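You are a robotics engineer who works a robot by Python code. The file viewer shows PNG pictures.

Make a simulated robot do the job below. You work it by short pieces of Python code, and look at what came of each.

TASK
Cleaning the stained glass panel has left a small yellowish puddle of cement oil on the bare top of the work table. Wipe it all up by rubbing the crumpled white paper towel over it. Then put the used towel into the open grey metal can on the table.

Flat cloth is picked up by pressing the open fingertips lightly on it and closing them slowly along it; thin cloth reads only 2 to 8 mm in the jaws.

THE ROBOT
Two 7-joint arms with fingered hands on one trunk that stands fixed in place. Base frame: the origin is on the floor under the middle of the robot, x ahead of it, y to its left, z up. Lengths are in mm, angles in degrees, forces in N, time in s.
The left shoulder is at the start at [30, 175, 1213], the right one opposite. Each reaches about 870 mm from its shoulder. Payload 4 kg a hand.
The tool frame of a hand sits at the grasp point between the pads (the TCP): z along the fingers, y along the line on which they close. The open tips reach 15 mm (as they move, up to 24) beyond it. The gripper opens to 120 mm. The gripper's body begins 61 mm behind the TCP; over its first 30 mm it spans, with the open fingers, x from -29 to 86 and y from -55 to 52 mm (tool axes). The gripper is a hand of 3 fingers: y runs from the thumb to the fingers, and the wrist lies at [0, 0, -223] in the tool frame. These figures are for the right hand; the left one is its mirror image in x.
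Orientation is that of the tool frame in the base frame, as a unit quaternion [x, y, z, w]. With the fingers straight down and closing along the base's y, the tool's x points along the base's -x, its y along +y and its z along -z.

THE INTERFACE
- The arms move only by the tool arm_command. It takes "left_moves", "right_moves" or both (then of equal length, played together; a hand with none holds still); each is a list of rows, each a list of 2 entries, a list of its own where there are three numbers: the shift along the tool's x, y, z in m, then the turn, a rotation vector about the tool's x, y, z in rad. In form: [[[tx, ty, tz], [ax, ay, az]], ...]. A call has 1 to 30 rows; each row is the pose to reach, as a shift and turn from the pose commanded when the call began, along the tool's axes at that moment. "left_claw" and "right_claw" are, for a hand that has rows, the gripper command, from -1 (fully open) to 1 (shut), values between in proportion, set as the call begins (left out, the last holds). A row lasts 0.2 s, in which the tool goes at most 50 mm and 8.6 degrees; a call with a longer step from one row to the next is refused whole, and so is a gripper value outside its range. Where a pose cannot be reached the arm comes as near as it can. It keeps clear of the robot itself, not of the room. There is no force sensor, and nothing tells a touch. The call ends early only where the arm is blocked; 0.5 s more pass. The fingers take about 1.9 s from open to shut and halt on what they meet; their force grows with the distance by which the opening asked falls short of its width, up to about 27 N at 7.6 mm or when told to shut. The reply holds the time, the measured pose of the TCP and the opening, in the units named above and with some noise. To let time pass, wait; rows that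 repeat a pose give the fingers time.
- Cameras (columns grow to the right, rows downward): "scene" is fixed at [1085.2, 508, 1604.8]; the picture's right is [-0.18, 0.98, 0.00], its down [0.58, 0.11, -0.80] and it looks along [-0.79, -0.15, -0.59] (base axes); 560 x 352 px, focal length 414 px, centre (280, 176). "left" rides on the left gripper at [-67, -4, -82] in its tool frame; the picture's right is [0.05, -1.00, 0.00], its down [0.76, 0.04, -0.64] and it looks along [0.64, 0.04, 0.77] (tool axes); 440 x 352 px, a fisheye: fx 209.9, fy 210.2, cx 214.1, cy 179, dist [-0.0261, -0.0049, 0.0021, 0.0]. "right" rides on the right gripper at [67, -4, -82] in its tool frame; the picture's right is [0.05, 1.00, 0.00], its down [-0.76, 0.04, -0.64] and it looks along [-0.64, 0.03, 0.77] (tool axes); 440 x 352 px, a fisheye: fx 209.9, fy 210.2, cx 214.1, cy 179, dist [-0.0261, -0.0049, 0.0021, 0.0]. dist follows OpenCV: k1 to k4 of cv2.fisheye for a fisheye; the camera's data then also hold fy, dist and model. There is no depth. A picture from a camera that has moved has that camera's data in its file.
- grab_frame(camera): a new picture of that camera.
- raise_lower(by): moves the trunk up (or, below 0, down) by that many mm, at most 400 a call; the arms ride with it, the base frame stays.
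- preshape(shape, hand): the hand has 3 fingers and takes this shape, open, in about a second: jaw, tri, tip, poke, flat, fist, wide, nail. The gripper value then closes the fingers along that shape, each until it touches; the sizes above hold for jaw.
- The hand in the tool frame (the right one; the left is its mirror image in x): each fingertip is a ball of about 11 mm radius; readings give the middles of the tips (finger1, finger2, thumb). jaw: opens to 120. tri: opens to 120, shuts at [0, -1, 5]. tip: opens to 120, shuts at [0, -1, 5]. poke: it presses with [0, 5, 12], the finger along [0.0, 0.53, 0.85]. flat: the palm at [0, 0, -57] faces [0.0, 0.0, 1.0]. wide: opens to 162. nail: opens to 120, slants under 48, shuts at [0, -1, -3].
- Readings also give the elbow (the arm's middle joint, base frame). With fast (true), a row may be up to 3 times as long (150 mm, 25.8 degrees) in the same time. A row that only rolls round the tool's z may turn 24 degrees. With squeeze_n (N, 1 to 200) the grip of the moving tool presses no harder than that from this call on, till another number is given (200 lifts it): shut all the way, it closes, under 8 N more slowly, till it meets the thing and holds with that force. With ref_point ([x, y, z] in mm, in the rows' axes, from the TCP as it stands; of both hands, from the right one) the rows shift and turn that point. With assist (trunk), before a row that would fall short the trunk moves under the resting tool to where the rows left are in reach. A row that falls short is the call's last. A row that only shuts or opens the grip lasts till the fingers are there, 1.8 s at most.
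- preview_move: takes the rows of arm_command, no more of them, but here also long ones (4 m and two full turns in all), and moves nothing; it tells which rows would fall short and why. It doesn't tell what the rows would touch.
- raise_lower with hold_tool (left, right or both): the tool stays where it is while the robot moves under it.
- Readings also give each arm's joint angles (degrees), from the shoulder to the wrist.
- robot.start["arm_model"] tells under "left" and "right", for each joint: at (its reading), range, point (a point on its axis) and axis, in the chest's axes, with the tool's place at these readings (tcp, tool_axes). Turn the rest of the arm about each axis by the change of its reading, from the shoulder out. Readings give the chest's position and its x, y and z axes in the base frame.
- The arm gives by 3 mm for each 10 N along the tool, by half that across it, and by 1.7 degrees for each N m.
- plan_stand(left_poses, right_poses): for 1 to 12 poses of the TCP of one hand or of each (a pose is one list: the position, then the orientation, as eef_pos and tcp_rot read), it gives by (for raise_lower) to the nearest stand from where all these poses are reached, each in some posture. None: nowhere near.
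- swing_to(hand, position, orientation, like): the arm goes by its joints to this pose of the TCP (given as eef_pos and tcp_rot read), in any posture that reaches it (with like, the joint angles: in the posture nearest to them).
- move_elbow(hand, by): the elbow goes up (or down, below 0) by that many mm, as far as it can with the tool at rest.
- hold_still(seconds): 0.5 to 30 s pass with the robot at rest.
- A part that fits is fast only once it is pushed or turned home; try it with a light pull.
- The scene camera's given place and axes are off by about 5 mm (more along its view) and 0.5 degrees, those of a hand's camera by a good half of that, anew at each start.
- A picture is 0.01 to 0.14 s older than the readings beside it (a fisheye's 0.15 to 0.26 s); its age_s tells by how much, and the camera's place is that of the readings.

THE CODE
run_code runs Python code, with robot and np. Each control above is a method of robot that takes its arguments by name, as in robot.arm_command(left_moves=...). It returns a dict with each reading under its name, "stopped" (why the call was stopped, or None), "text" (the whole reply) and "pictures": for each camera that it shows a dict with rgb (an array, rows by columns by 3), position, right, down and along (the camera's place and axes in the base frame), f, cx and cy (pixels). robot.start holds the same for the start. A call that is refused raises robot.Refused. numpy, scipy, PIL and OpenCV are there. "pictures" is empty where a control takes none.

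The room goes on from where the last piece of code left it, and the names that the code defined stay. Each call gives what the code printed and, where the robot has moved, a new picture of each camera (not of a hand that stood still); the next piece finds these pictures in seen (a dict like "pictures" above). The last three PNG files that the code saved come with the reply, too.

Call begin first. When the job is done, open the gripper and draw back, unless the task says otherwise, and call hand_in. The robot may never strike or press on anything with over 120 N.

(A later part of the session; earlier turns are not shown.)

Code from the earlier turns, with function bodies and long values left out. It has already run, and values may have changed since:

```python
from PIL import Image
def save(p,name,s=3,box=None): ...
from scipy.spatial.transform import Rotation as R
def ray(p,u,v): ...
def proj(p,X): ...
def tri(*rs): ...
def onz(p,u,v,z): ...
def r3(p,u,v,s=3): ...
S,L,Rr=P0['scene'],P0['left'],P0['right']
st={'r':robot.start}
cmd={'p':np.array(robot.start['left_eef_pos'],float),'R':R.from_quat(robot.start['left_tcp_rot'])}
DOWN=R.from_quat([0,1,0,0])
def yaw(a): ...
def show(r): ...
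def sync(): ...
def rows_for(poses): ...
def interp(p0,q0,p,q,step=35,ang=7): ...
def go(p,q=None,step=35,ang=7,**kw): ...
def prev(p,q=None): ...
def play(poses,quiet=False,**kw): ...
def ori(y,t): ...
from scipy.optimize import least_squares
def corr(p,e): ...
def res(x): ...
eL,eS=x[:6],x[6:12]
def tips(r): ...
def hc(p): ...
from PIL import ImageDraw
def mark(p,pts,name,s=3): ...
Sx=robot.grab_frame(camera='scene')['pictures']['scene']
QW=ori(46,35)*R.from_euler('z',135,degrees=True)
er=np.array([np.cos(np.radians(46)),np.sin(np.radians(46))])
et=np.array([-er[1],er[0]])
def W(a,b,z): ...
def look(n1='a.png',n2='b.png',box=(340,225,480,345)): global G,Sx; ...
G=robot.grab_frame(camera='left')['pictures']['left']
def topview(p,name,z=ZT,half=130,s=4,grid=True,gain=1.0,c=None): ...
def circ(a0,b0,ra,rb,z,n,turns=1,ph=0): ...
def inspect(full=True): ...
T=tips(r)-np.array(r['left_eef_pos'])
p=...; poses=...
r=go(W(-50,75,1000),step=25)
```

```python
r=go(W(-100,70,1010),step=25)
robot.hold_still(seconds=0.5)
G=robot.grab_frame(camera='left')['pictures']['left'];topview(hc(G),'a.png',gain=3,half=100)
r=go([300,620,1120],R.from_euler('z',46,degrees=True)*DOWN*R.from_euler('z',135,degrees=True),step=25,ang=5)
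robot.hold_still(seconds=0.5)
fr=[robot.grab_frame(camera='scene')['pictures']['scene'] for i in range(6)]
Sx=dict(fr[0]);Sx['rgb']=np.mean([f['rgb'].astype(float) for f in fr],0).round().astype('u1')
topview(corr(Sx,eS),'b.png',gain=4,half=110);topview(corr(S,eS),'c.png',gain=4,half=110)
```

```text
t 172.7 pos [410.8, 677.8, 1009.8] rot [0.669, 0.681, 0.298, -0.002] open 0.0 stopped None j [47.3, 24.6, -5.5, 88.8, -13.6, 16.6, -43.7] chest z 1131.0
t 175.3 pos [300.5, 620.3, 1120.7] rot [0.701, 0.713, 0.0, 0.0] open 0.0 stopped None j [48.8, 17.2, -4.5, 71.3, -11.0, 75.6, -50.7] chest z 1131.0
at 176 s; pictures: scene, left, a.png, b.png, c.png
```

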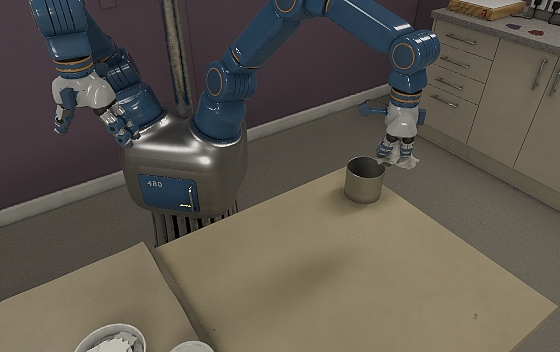

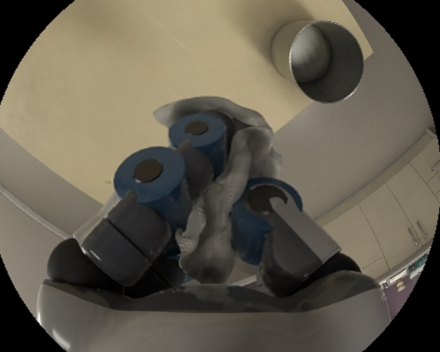

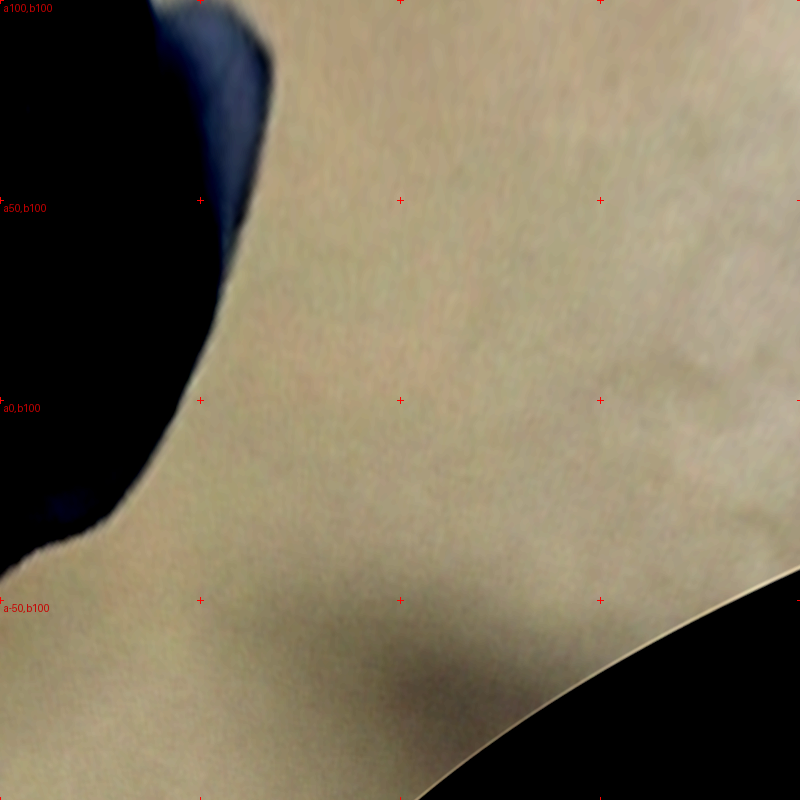

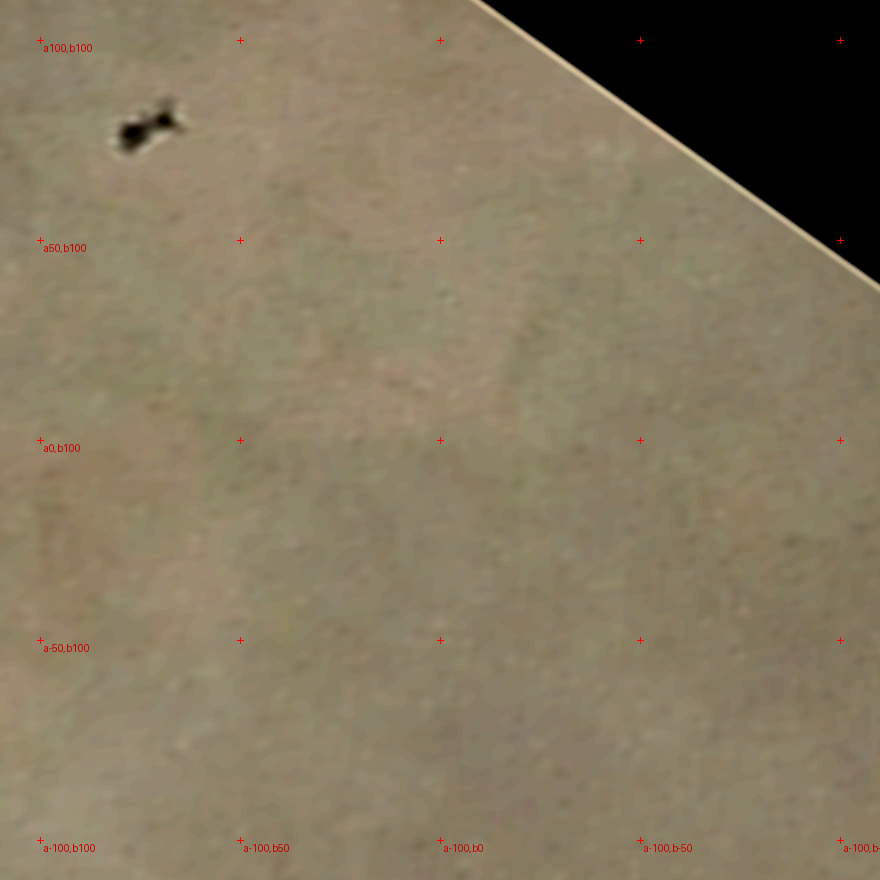

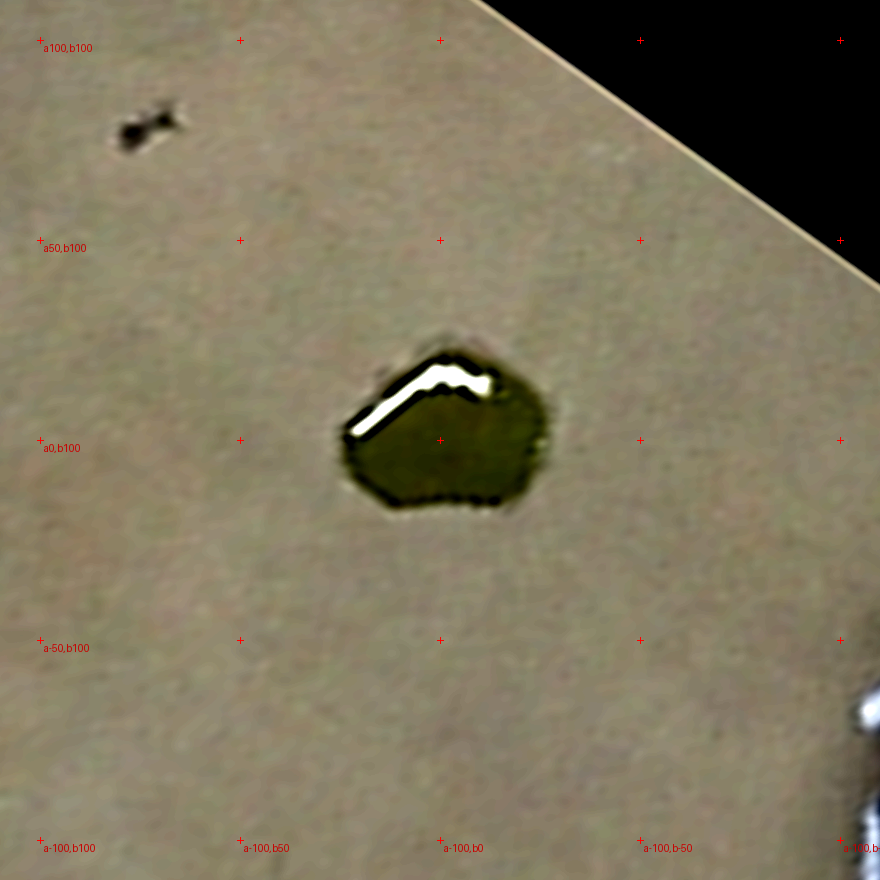

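```python
V4=robot.grab_frame(camera='left')['pictures']['left']
save(V4,'a.png',8,(260,0,390,120))
save(Sx,'b.png',9,(335,110,435,215))
save(L,'c.png',10,(135,125,210,205))
```

```text
at 176 s; pictures: a.png, b.png, c.png
```

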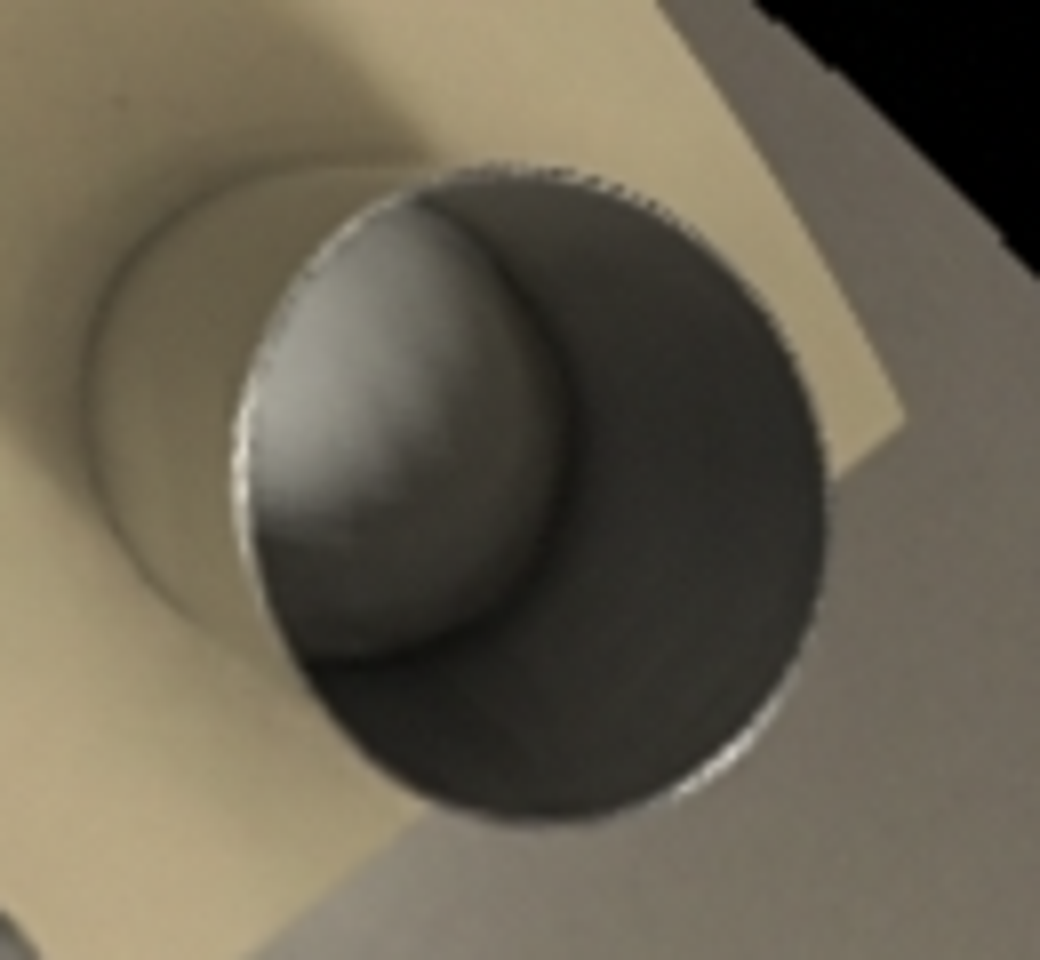

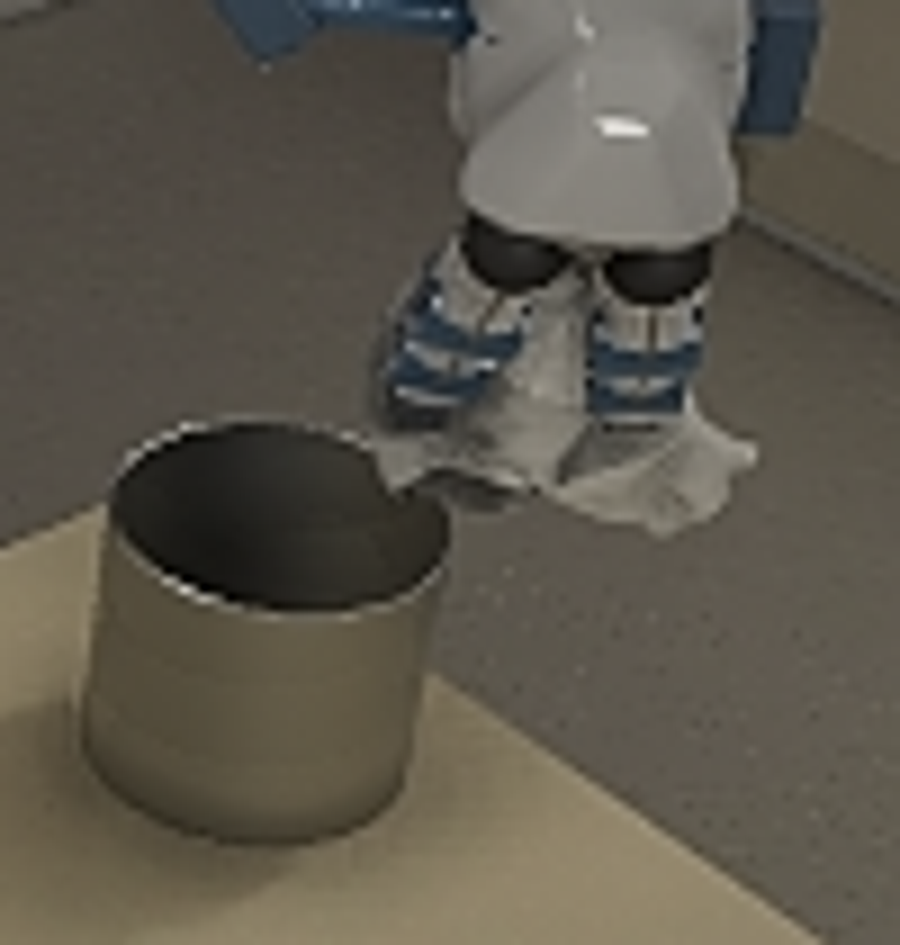

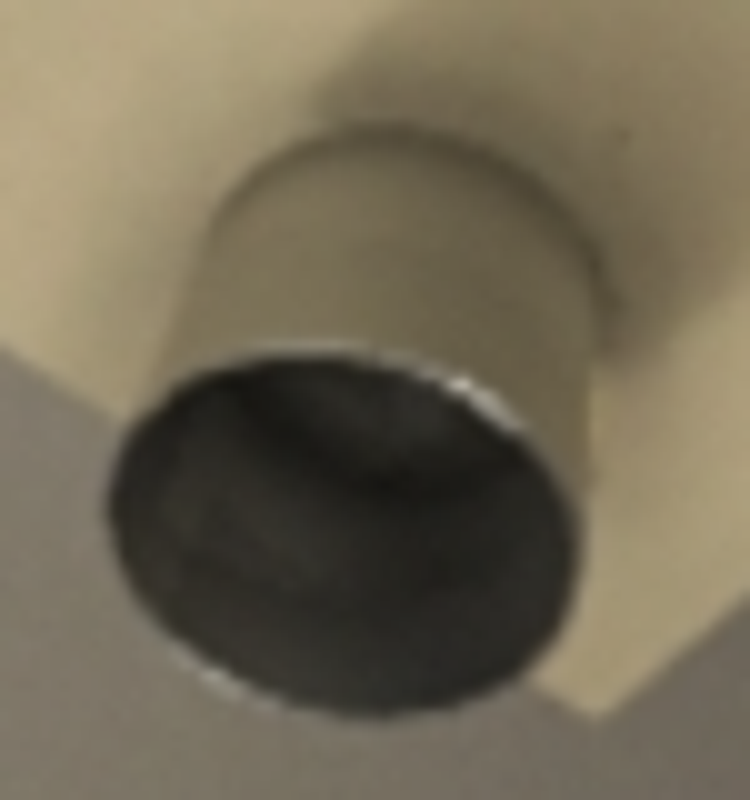

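```python
def px(pts,s,o): return [((u+.5)/s-.5+o[0],(v+.5)/s-.5+o[1]) for u,v in pts]
rim=[(hc(V4),px([(240,460),(290,295),(410,190),(520,168),(660,212),(780,335),(828,500),(790,690),(690,792),(540,826),(400,788),(290,660)],8,(260,0))),
(hc(L),px([(105,510),(160,400),(310,348),(460,385),(560,480),(580,560),(520,675),(370,720),(220,682)],10,(135,125))),
(corr(Sx,eS),px([(108,505),(150,445),(240,420),(340,435),(450,530),(410,595),(310,614),(190,595)],9,(335,110)))]
def rr(x):
    o=[]
    for p,ps in rim:
        for u,v in ps:
            oo,d=ray(p,u,v);X=oo+d*(x[2]-oo[2])/d[2];o.append(np.linalg.norm(X[:2]-x[:2])-x[3])
    return o
s_=least_squares(rr,[174,576,985,48]);print(s_.x,np.round(s_.fun,1))
CAN=s_.x
r=go([560,520,1200],ori(0,20)*R.from_euler('z',90,degrees=True),step=25,ang=6)
def wad(name):
    robot.hold_still(seconds=0.5)
    Sx=robot.grab_frame(camera='scene')['pictures']['scene'];r=st['r'];p=corr(Sx,eS)
    u,v=proj(p,r['left_eef_pos']);box=(int(u-60),int(v-60),int(u+60),int(v+60));s=8
    im=Image.fromarray(Sx['rgb']).crop(box).resize((960,960),Image.BICUBIC);d=ImageDraw.Draw(im)
    Q=R.from_quat(r['left_tcp_rot']);P=np.array(r['left_eef_pos'])
    for lab,t in [('0',[0,0,0]),('x50',[50,0,0]),('-x50',[-50,0,0]),('y50',[0,50,0]),('-y50',[0,-50,0]),('z50',[0,0,50])]:
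        a,b=(proj(p,P+Q.apply(t))+.5-box[:2])*s;d.ellipse([a-4,b-4,a+4,b+4],outline=(255,0,0),width=2);d.text((a+6,b),lab,fill=(255,60,60))
    im.save(name)
r=go([640,500,1230],ori(0,60),step=25,ang=6);wad('a.png')
r=go([640,500,1260],ori(0,125),step=25,ang=6);wad('b.png')
```

```text
[171.37329379 577.50680362 985.23451284  49.37171987] [ 0.7  0.7  0.4  0.1 -0.8 -1.3 -1.6  0.2  0.3 -0.4  0.8  0.   1.  -1.1
 -1.7 -1.7 -1.4 -1.2  0.3  2.1  3.4  2.6  0.6  0.1 -2.2 -2.5 -0.5 -0.3
  3.4]
t 178.9 pos [561.0, 520.7, 1197.9] rot [0.696, 0.697, 0.122, 0.123] open 0.0 stopped None j [27.6, 37.4, 2.0, 33.4, -9.1, 82.4, -30.8] chest z 1131.0
t 182.7 pos [640.7, 501.3, 1229.2] rot [-0.001, 0.866, -0.004, 0.501] open 0.0 stopped None j [33.4, 24.6, 6.1, 68.4, 28.4, 29.7, 32.1] chest z 1131.0
t 185.9 pos [640.9, 501.2, 1257.0] rot [0.001, 0.464, -0.003, 0.886] open 0.0 stopped None j [69.0, 97.1, 119.3, 79.5, 25.0, 8.9, -58.5] chest z 1134.7
at 186 s; pictures: scene, left, a.png, b.png
```

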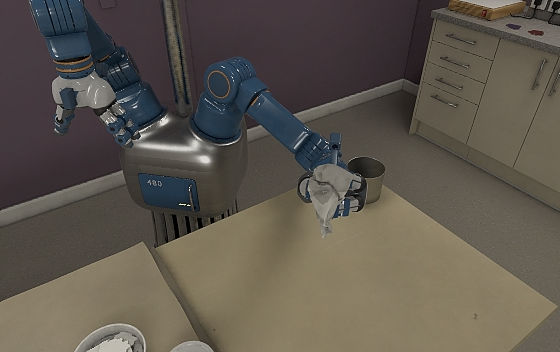

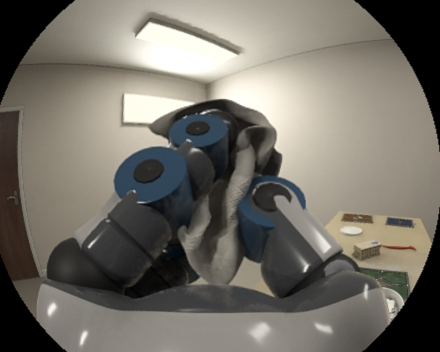

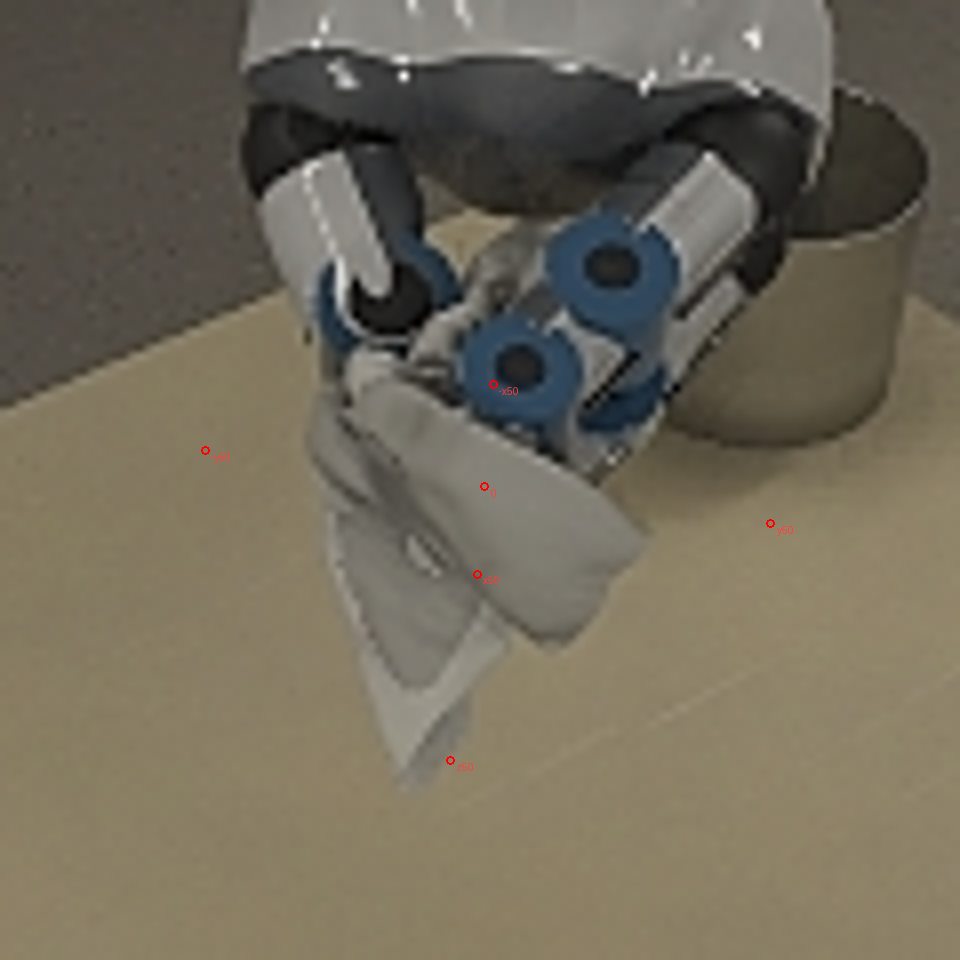

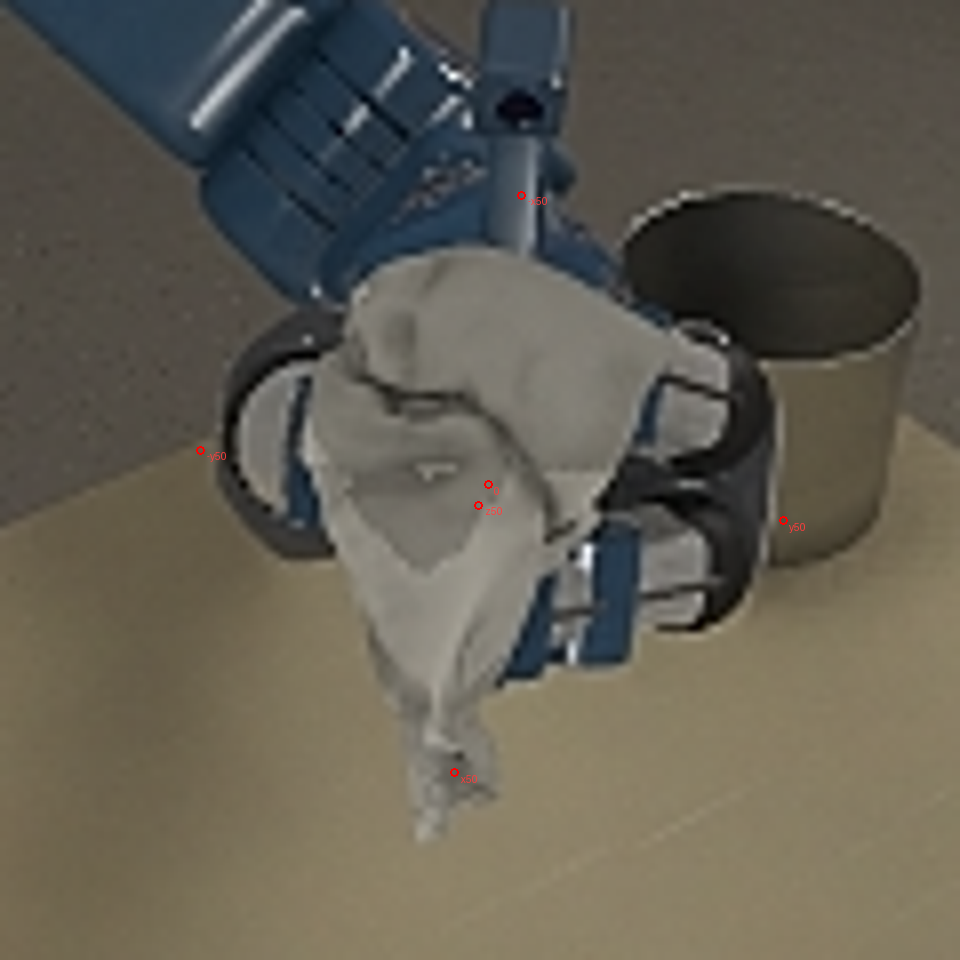

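```python
print(r['text'])
r=robot.raise_lower(by=80,hold_tool='right');st['r']=r;show(r);print(r['left_elbow'],r['right_eef_pos']);sync()
for p,q in [([640,500,1320],ori(0,105)),([630,500,1300],ori(0,85)),([610,500,1270],ori(10,60))]:
    r=go(p,q,step=25,ang=6);print(r['left_elbow'])
```

```text
time_s: 185.9
left_eef_pos: [640.9, 501.2, 1257.0]
left_tcp_rot: [0.001, 0.464, -0.003, 0.886]
left_opening: 0.0
left_shape: jaw
left_fingertips: [[-24.7, -1.8, 1.4], [23.8, -2.2, 0.9], [-0.1, -0.2, 0.7]]
left_joint angles: [69.0, 97.1, 119.3, 79.5, 25.0, 8.9, -58.5]
left_elbow: [176.6, 448.7, 1009.5]
right_eef_pos: [481.2, 40.8, 1208.3]
right_tcp_rot: [0.0, 1.0, 0.0, 0.0]
right_opening: 120.0
right_shape: jaw
right_fingertips: [[15.5, 69.4, 4.7], [-15.2, 70.4, 5.4], [-0.3, -71.2, 3.5]]
right_joint angles: [-27.6, 39.4, 12.2, 63.7, -23.4, 90.5, -49.7]
right_elbow: [238.1, -145.8, 1397.3]
left joints allow a turn about the tool's z of: [190.0, -270.0]
trunk travel left (down, up): [-195.0, 345.0]
chest position: [-0.2, 1.2, 1134.7]
chest axes: [[1.0, -0.0002, -0.0004], [0.0002, 1.0, -0.0001], [0.0004, 0.0001, 1.0]]
t 188.4 pos [641.5, 501.0, 1338.3] rot [0.001, 0.464, -0.003, 0.886] open 0.0 stopped None j [69.1, 96.5, 118.9, 79.5, 27.8, 8.8, -60.5] chest z 1212.3
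[179.5, 447.8, 1090.5] [481.3, 40.5, 1208.0]
t 189.7 pos [639.3, 499.9, 1320.4] rot [-0.004, 0.608, -0.001, 0.794] open 0.0 stopped None j [77.8, 81.9, 108.1, 87.5, 36.4, -8.0, -51.1] chest z 1212.3
[132.3, 490.6, 1154.0]
t 191.3 pos [628.0, 500.3, 1299.9] rot [-0.004, 0.737, 0.0, 0.676] open 0.0 stopped None j [83.1, 54.0, 88.2, 88.7, 65.0, -7.8, -48.5] chest z 1210.5
[97.7, 487.1, 1303.1]
t 192.7 pos [610.3, 500.2, 1269.6] rot [-0.079, 0.863, 0.044, 0.498] open 0.0 stopped None j [77.7, 38.3, 78.1, 87.1, 98.1, -28.4, -61.5] chest z 1213.2
[110.0, 448.4, 1385.8]
at 193 s; pictures: scene, left
```

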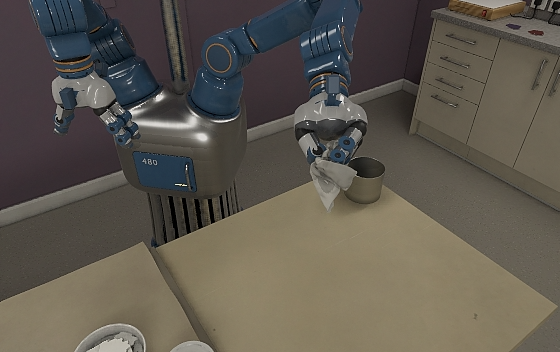

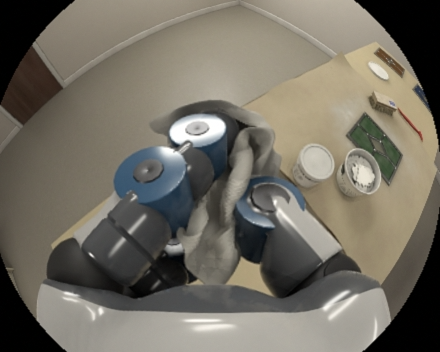

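```python
r=robot.swing_to(hand='left',position=[450,540,1220],orientation=ori(40,30).as_quat().tolist(),like=[15,25,-25,80,0,35,85]);st['r']=r;show(r);print(r['left_elbow']);sync()
prev([171,577,1090],ori(90,35))
r=go([300,580,1150],ori(70,35),step=25,ang=6);print(r['left_elbow'])
r=go([171,577,1090],ori(90,35),step=20,ang=6);print(r['left_elbow'])
robot.hold_still(seconds=0.5)
def look2(box=(315,100,425,210)):
    global G,Sx
    G=robot.grab_frame(camera='left')['pictures']['left']
    ring=[[CAN[0]+CAN[3]*np.cos(t),CAN[1]+CAN[3]*np.sin(t),CAN[2]] for t in np.linspace(0,6.28,13)]
    mark(hc(G),ring,'a.png')
    Sx=robot.grab_frame(camera='scene')['pictures']['scene'];save(Sx,'b.png',9,box)
look2()
```

```text
Traceback (most recent call last):
  File "code27", line 2, in <module>
    r=robot.swing_to(hand='left',position=[450,540,1220],orientation=ori(40,30).as_quat().tolist(),like=[15,25,-25,80,0,35,85]);st['r']=r;show(r);print(r['left_elbow']);sync()
Refused: it found no way there; nothing moved
at 193 s; pictures: scene
```

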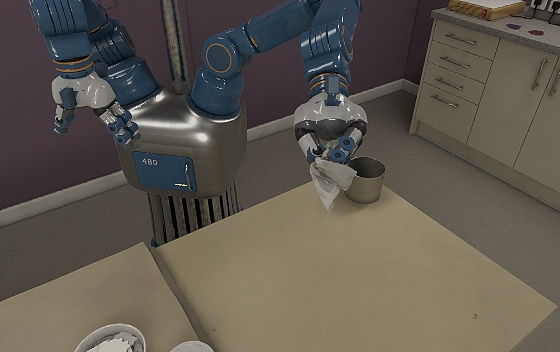

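```python
AM=robot.start['arm_model']['left']
def fk(j,cz=1213):
    pts=[np.array(p,float) for p in AM['point']]+[np.array(AM['tcp'],float)];ax=[np.array(a,float) for a in AM['axis']];Q=R.from_matrix(np.array(AM['tool_axes']).T)
    for i in range(7):
        Rr_=R.from_rotvec(ax[i]/np.linalg.norm(ax[i])*np.radians(j[i]-AM['at'][i]))
        for k in range(i+1,8): pts[k]=pts[i]+Rr_.apply(pts[k]-pts[i])
        for k in range(i+1,7): ax[k]=Rr_.apply(ax[k])
        Q=Rr_*Q
    o=np.array([0,1,cz]);return pts[7]+o,Q,pts[3]+o
j0=np.array(st['r']['left_joint angles']);print(fk(j0)[0],st['r']['left_eef_pos'])
for j1 in [[60,30,50,87,20,20,15],[50,25,35,85,10,30,30],[40,20,15,80,0,35,45]]:
    P,Q,E=fk(j1)
    path=np.array([fk(j0+(np.array(j1)-j0)*t)[0] for t in np.linspace(0,1,11)])
    print(j1,P.round(),Q.apply([0,0,1]).round(2),E.round(),'min z',path[:,2].min().round(),'min y',path[:,1].min().round())
```

```text
[ 607.94798278  501.09363836 1270.77363114] [610.3, 500.2, 1269.6]
[60, 30, 50, 87, 20, 20, 15] [ 638.  376. 1261.] [ 0.86 -0.29 -0.42] [ 147.  410. 1422.] min z 1261.0 min y 376.0
[50, 25, 35, 85, 10, 30, 30] [ 613.  384. 1235.] [ 0.74 -0.26 -0.62] [ 153.  383. 1445.] min z 1235.0 min y 384.0
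[40, 20, 15, 80, 0, 35, 45] [ 576.  482. 1242.] [ 0.67  0.   -0.74] [ 148.  361. 1466.] min z 1242.0 min y 449.0
at 193 s; pictures: none, as the robot has not moved
```

```python
j1=[40,20,15,80,0,35,45];P,Q,E=fk(j1)
r=robot.swing_to(hand='left',position=P.tolist(),orientation=Q.as_quat().tolist(),like=j1);st['r']=r;show(r);print(r['left_elbow']);sync()
r=go([420,560,1190],ori(45,35),step=25,ang=6);print(r['left_elbow'])
prev([171,577,1090],ori(90,35))
r=go([300,580,1150],ori(70,35),step=25,ang=6);print(r['left_elbow'])
r=go([171,577,1090],ori(90,35),step=20,ang=6);print(r['left_elbow'])
robot.hold_still(seconds=0.5)
def look2(box=(315,100,425,210)):
    global G,Sx
    G=robot.grab_frame(camera='left')['pictures']['left']
    ring=[[CAN[0]+CAN[3]*np.cos(t),CAN[1]+CAN[3]*np.sin(t),CAN[2]] for t in np.linspace(0,6.28,13)]
    mark(hc(G),ring,'a.png')
    Sx=robot.grab_frame(camera='scene')['pictures']['scene'];save(Sx,'b.png',9,box)
look2()
```

```text
Traceback (most recent call last):
  File "code29", line 3, in <module>
    r=robot.swing_to(hand='left',position=P.tolist(),orientation=Q.as_quat().tolist(),like=j1);st['r']=r;show(r);print(r['left_elbow']);sync()
Refused: it found no way there; nothing moved
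at 193 s; pictures: scene
```

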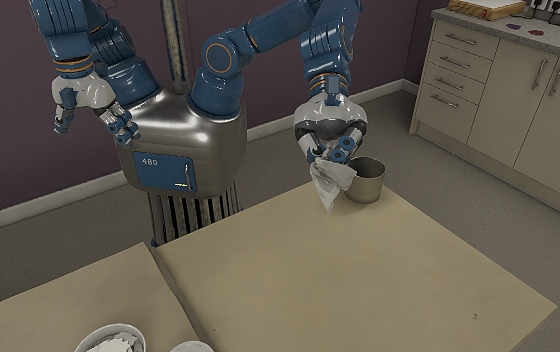

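```python
way=[j0,np.array([77.7,38.3,78.1,87.1,80,25,-45]),np.array([60,30,50,87,35,28,0]),np.array([40,20,15,80,0,35,45])]
poses=[]
for A,B in zip(way[:-1],way[1:]):
    for t in np.linspace(0,1,13)[1:]:
        P,Q,E=fk(A+(B-A)*t);poses.append((P,Q))
for P,Q in poses[::3]:print(P.round(),Q.apply([0,0,1]).round(2))
print(max(np.linalg.norm(a[0]-b[0]) for a,b in zip(poses,poses[1:])),max(np.degrees((a[1].inv()*b[1]).magnitude()) for a,b in zip(poses,poses[1:])))
print(robot.preview_move(left_moves=rows_for(poses[:30]))['text'])
```

```text
[ 616.  496. 1285.] [ 0.89  0.13 -0.43]
[ 634.  477. 1330.] [ 0.97  0.05 -0.23]
[ 640.  450. 1374.] [ 1.   -0.08 -0.04]
[ 633.  417. 1413.] [ 0.96 -0.22  0.14]
[ 625.  384. 1422.] [ 0.91 -0.36  0.2 ]
[ 634.  360. 1381.] [ 0.9  -0.42  0.06]
[ 637.  345. 1341.] [ 0.88 -0.46 -0.09]
[ 634.  340. 1301.] [ 0.85 -0.46 -0.25]
[ 629.  349. 1269.] [ 0.82 -0.42 -0.39]
[ 621.  375. 1249.] [ 0.78 -0.34 -0.52]
[ 608.  410. 1238.] [ 0.75 -0.23 -0.62]
[ 590.  451. 1236.] [ 0.7 -0.1 -0.7]
17.506478562064725 4.487922442167051
every row is in reach
left fingertips at the last pose, as now bent (base frame): [[626.0, 390.0, 1259.0], [600.0, 400.0, 1220.0], [614.0, 397.0, 1240.0]]
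at 193 s; pictures: scene
```

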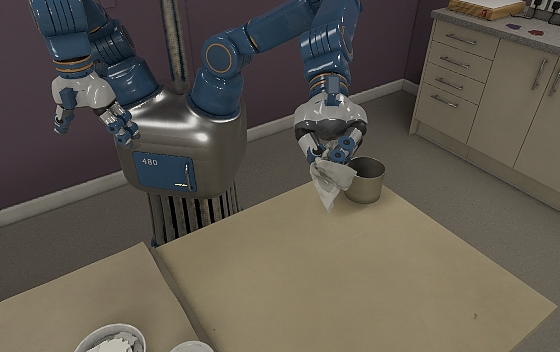

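```python
for k in range(3):
    r=play(poses[12*k:12*k+12]);print(r['left_elbow'])
```

```text
t 196.2 pos [622.1, 394.5, 1433.9] rot [0.099, 0.605, -0.141, 0.777] open 0.0 stopped None j [78.9, 41.3, 82.4, 87.5, 76.7, 21.8, -45.0] chest z 1213.7
[109.6, 458.1, 1374.4]
t 199.1 pos [630.2, 342.1, 1278.8] rot [0.205, 0.794, -0.135, 0.556] open 0.0 stopped None j [55.7, 27.6, 42.7, 87.1, 43.5, 30.0, -5.6] chest z 1213.7
[146.5, 397.8, 1435.0]
t 202.1 pos [573.3, 483.8, 1243.3] rot [0.072, 0.929, 0.029, 0.362] open 0.0 stopped None j [33.3, 19.0, 5.1, 80.6, 7.8, 34.9, 39.6] chest z 1213.7
[150.0, 352.3, 1474.8]
at 202 s; pictures: scene, left
```

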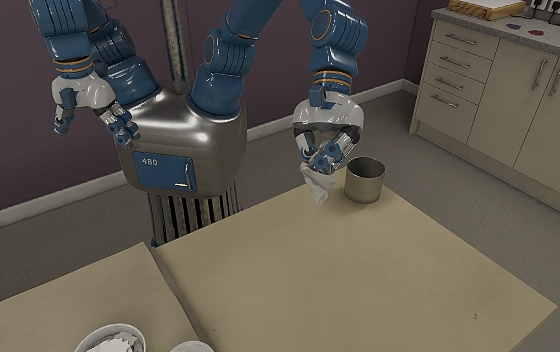

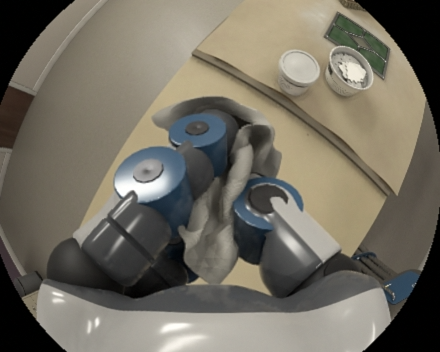

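```python
def look2(box=(315,100,425,210)):
    global G,Sx
    G=robot.grab_frame(camera='left')['pictures']['left']
    ring=[[CAN[0]+CAN[3]*np.cos(t),CAN[1]+CAN[3]*np.sin(t),CAN[2]] for t in np.linspace(0,6.28,13)]
    mark(hc(G),ring,'a.png')
    Sx=robot.grab_frame(camera='scene')['pictures']['scene'];save(Sx,'b.png',9,box)
r=go([400,540,1160],ori(-30,0),step=25,ang=6);print(r['left_elbow'])
r=go([270,570,1120],ori(-95,10),step=25,ang=6);print(r['left_elbow'])
prev([171,577,1075],ori(-95,35))
r=go([171,577,1075],ori(-95,35),step=20,ang=6);print(r['left_elbow'])
robot.hold_still(seconds=0.5)
look2()
```

```text
t 204.5 pos [398.5, 537.8, 1159.9] rot [0.256, 0.967, -0.001, 0.002] open 0.0 stopped None j [34.3, 21.6, -4.6, 77.4, -14.7, 68.9, 25.8] chest z 1213.7
[157.7, 359.4, 1460.0]
t 207.2 pos [269.6, 568.4, 1119.6] rot [0.734, 0.673, -0.066, 0.06] open 0.0 stopped None j [57.6, 16.8, 1.7, 87.6, -7.2, 68.0, -58.6] chest z 1213.7
[100.3, 385.1, 1465.3]
every row is in reach
left fingertips at the last pose, as now bent (base frame): [[167.0, 554.0, 1086.0], [171.0, 593.0, 1059.0], [171.0, 574.0, 1073.0]]
t 209.1 pos [171.0, 575.3, 1075.2] rot [0.703, 0.645, -0.218, 0.206] open 0.0 stopped None j [74.0, 30.0, 2.0, 75.7, 1.2, 89.2, -76.7] chest z 1213.5
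[85.5, 445.3, 1398.3]
at 210 s; pictures: scene, left, a.png, b.png
```

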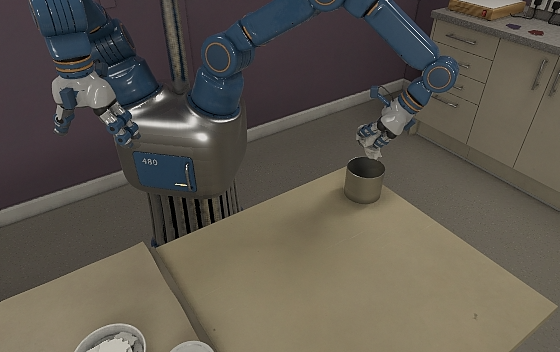

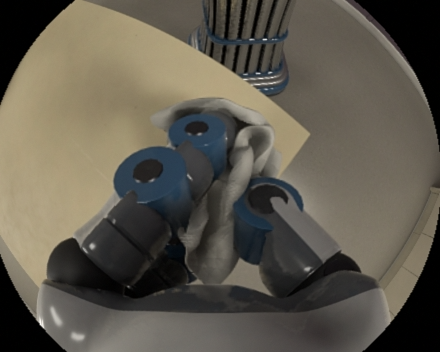

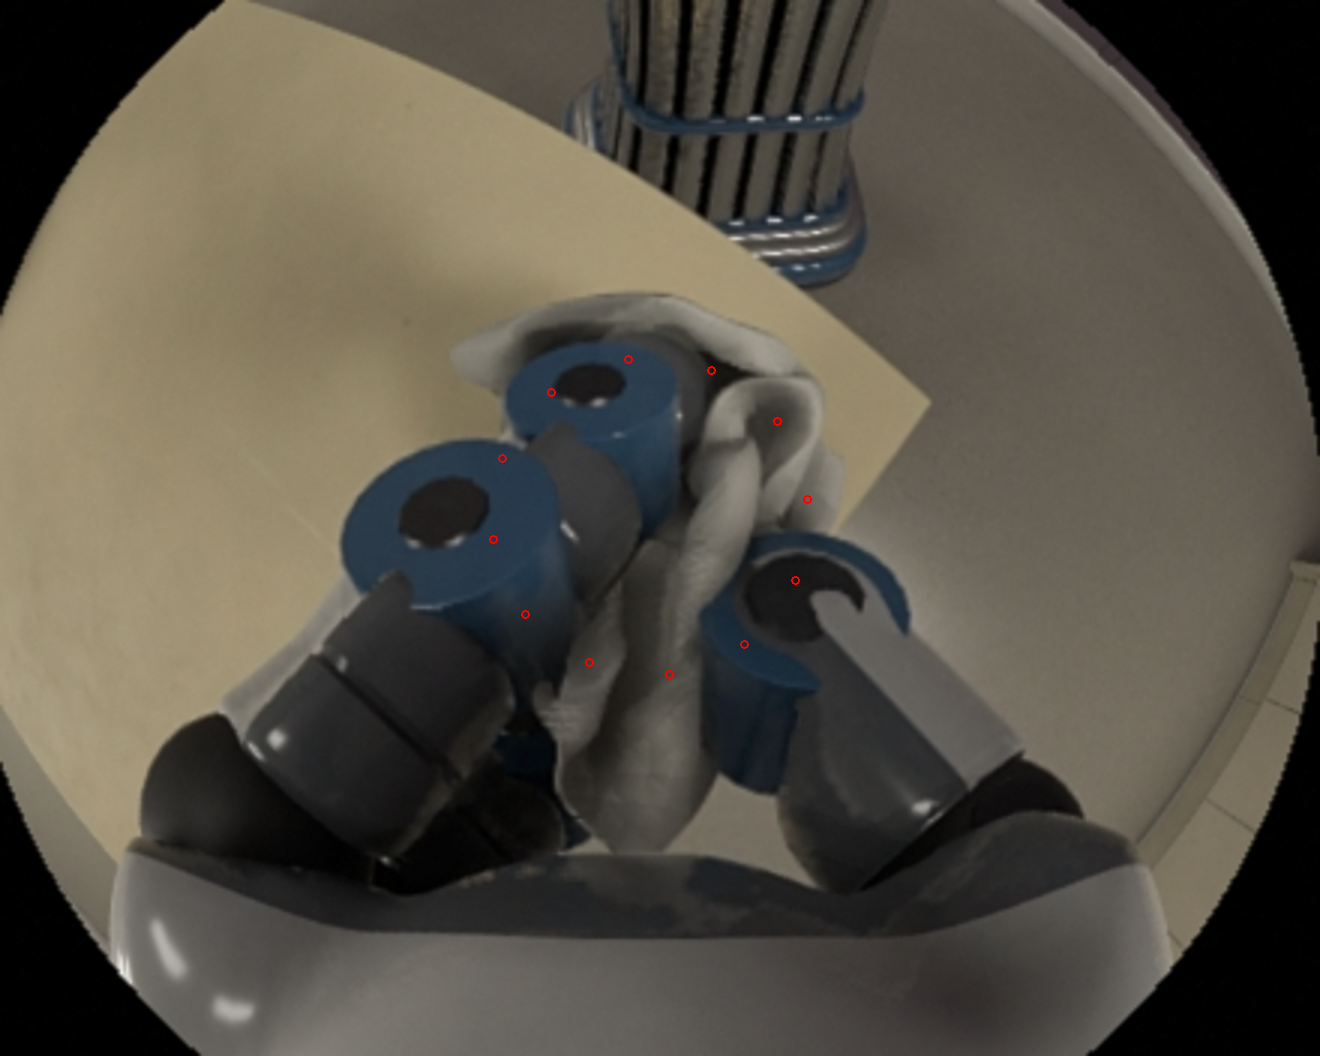

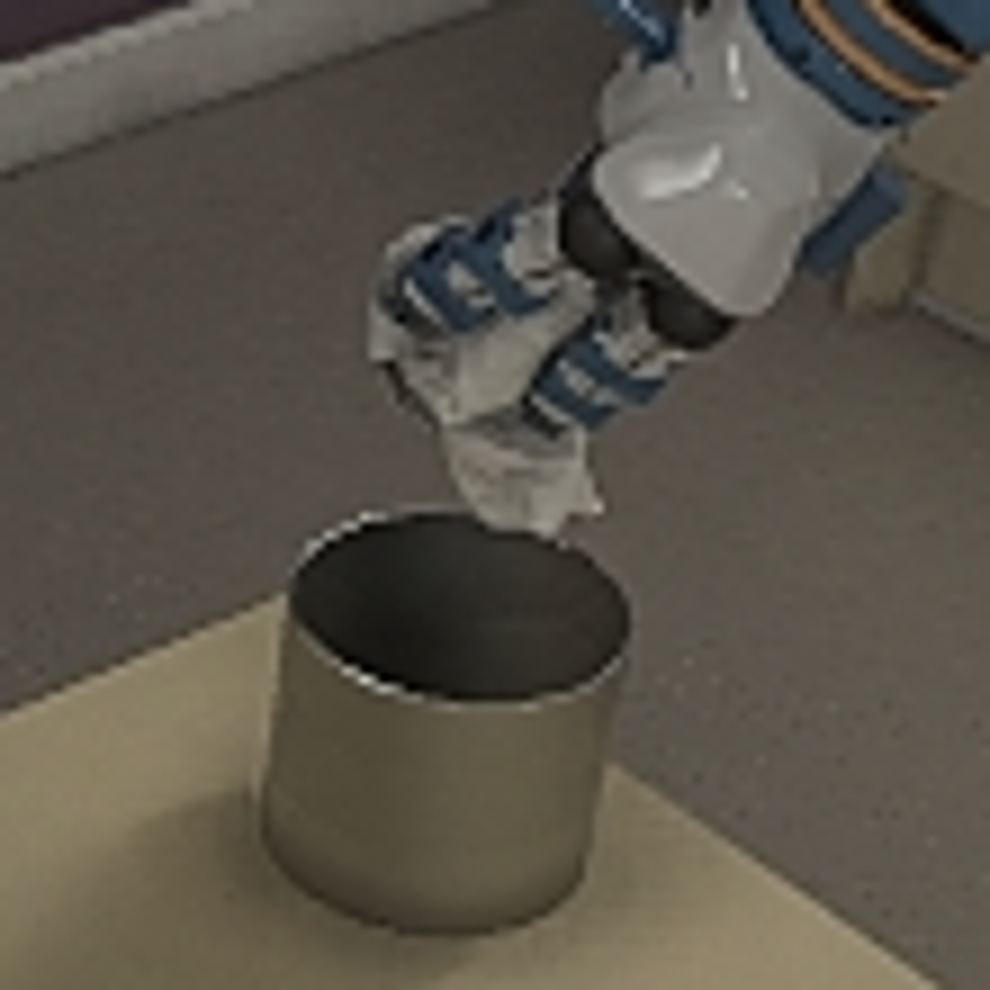

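```python
camT={'position':np.array([-67,-4,-82.]),'right':np.array([0.055,-0.998,0]),'down':np.array([0.763,0.041,-0.645]),'along':np.array([0.644,0.037,0.764]),'f':209.9,'fy':210.2,'cx':214.1,'cy':179.,'dist':L['dist'],'model':'fisheye'}
camT=corr(camT,eL)
def onx(u,v,s,x):
    o,d=r3(camT,u,v,s);return (o+d*(x-o[0])/d[0]).round(0)
print('33:',onx(265,283,2,-26),onx(173,345,2,-26),onx(658,375,2,-12),'edges',onx(222,300,2,-26),onx(128,360,2,-26),onx(715,400,2,-12))
print('60:',onx(312,437,3,-26),onx(205,537,3,-26),onx(1052,580,3,-12),'edges',onx(255,465,3,-26),onx(140,570,3,-26),onx(1128,610,3,-12))
r=go([171,574,1015],ori(-95,35),step=8)
look2()
```

```text
33: [-26.  33.  -4.] [-26.  47. -24.] [-12. -48. -23.] edges [-26.  42.  -9.] [-26.  58. -28.] [-12. -59. -32.]
60: [-26.  48.  -5.] [-26.  55. -27.] [-12. -57. -27.] edges [-26.  56. -11.] [-26.  65. -33.] [-12. -68. -35.]
t 211.7 pos [170.2, 571.9, 1012.5] rot [0.703, 0.645, -0.219, 0.205] open 0.0 stopped None j [74.3, 35.7, 1.6, 77.2, 1.1, 82.0, -77.6] chest z 1213.5
at 213 s; pictures: scene, left, a.png, b.png
```

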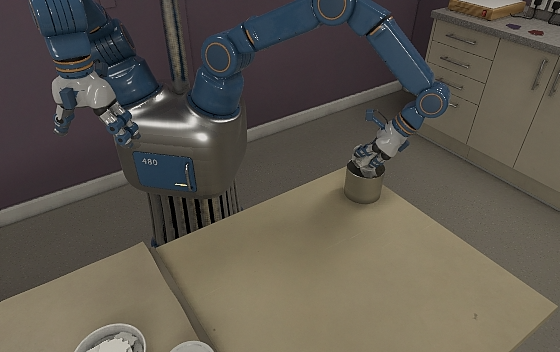

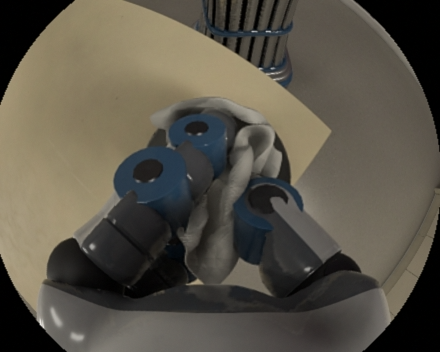

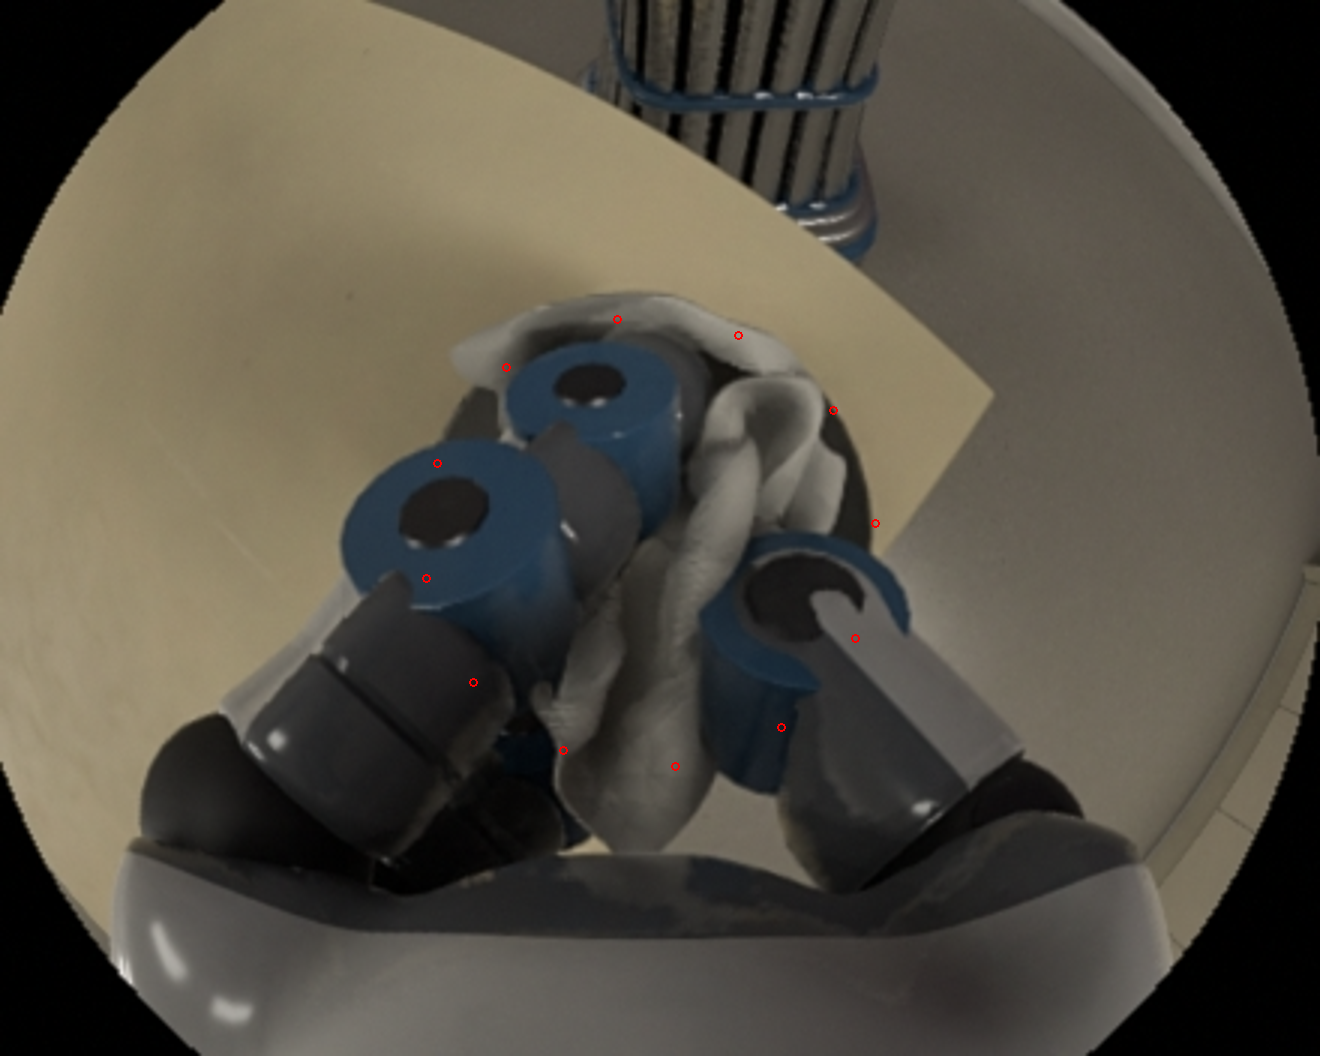

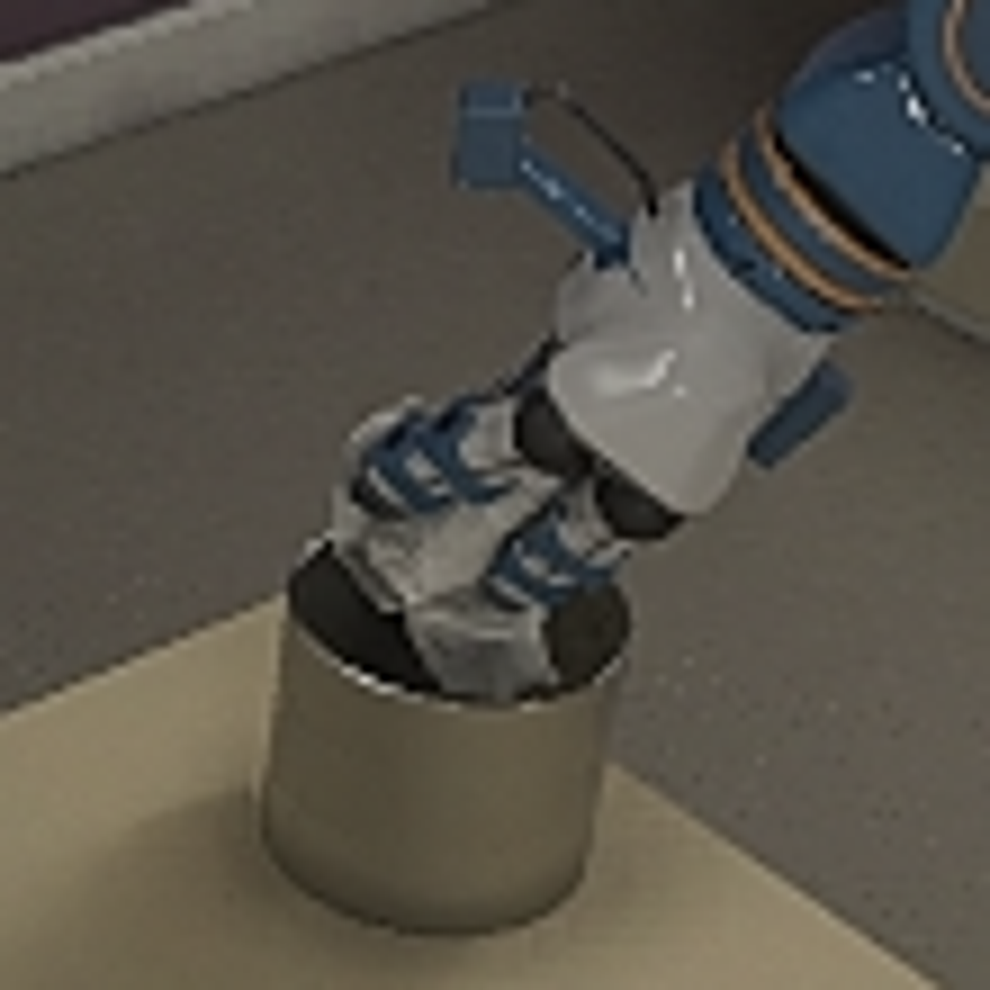

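```python
r=go([169.5,574.5,992],ori(-95,20),step=5,ang=3)
Sx=robot.grab_frame(camera='scene')['pictures']['scene'];save(Sx,'c.png',9,(315,100,425,210))
for c in [0.7,0.5]:
    r=play([(cmd['p'],cmd['R'])]*3,quiet=True,left_claw=c)
    print(c,r['left_opening'],r['left_eef_pos'],r['left_fingertips'])
robot.hold_still(seconds=0.7)
look2()
```

```text
t 214.0 pos [169.7, 572.6, 991.6] rot [0.725, 0.667, -0.125, 0.121] open 0.0 stopped None j [72.5, 28.3, 0.5, 92.3, -1.7, 59.8, -75.9] chest z 1213.5
0.7 18.7 [169.8, 572.7, 991.6] [[-14.0, 20.5, 5.1], [14.4, 20.1, 5.1], [0.4, -21.1, 2.7]]
0.5 29.8 [169.7, 572.7, 991.6] [[-14.9, 26.5, 4.9], [15.2, 26.0, 4.7], [-0.1, -26.9, 2.5]]
at 218 s; pictures: scene, left, c.png, a.png, b.png
```

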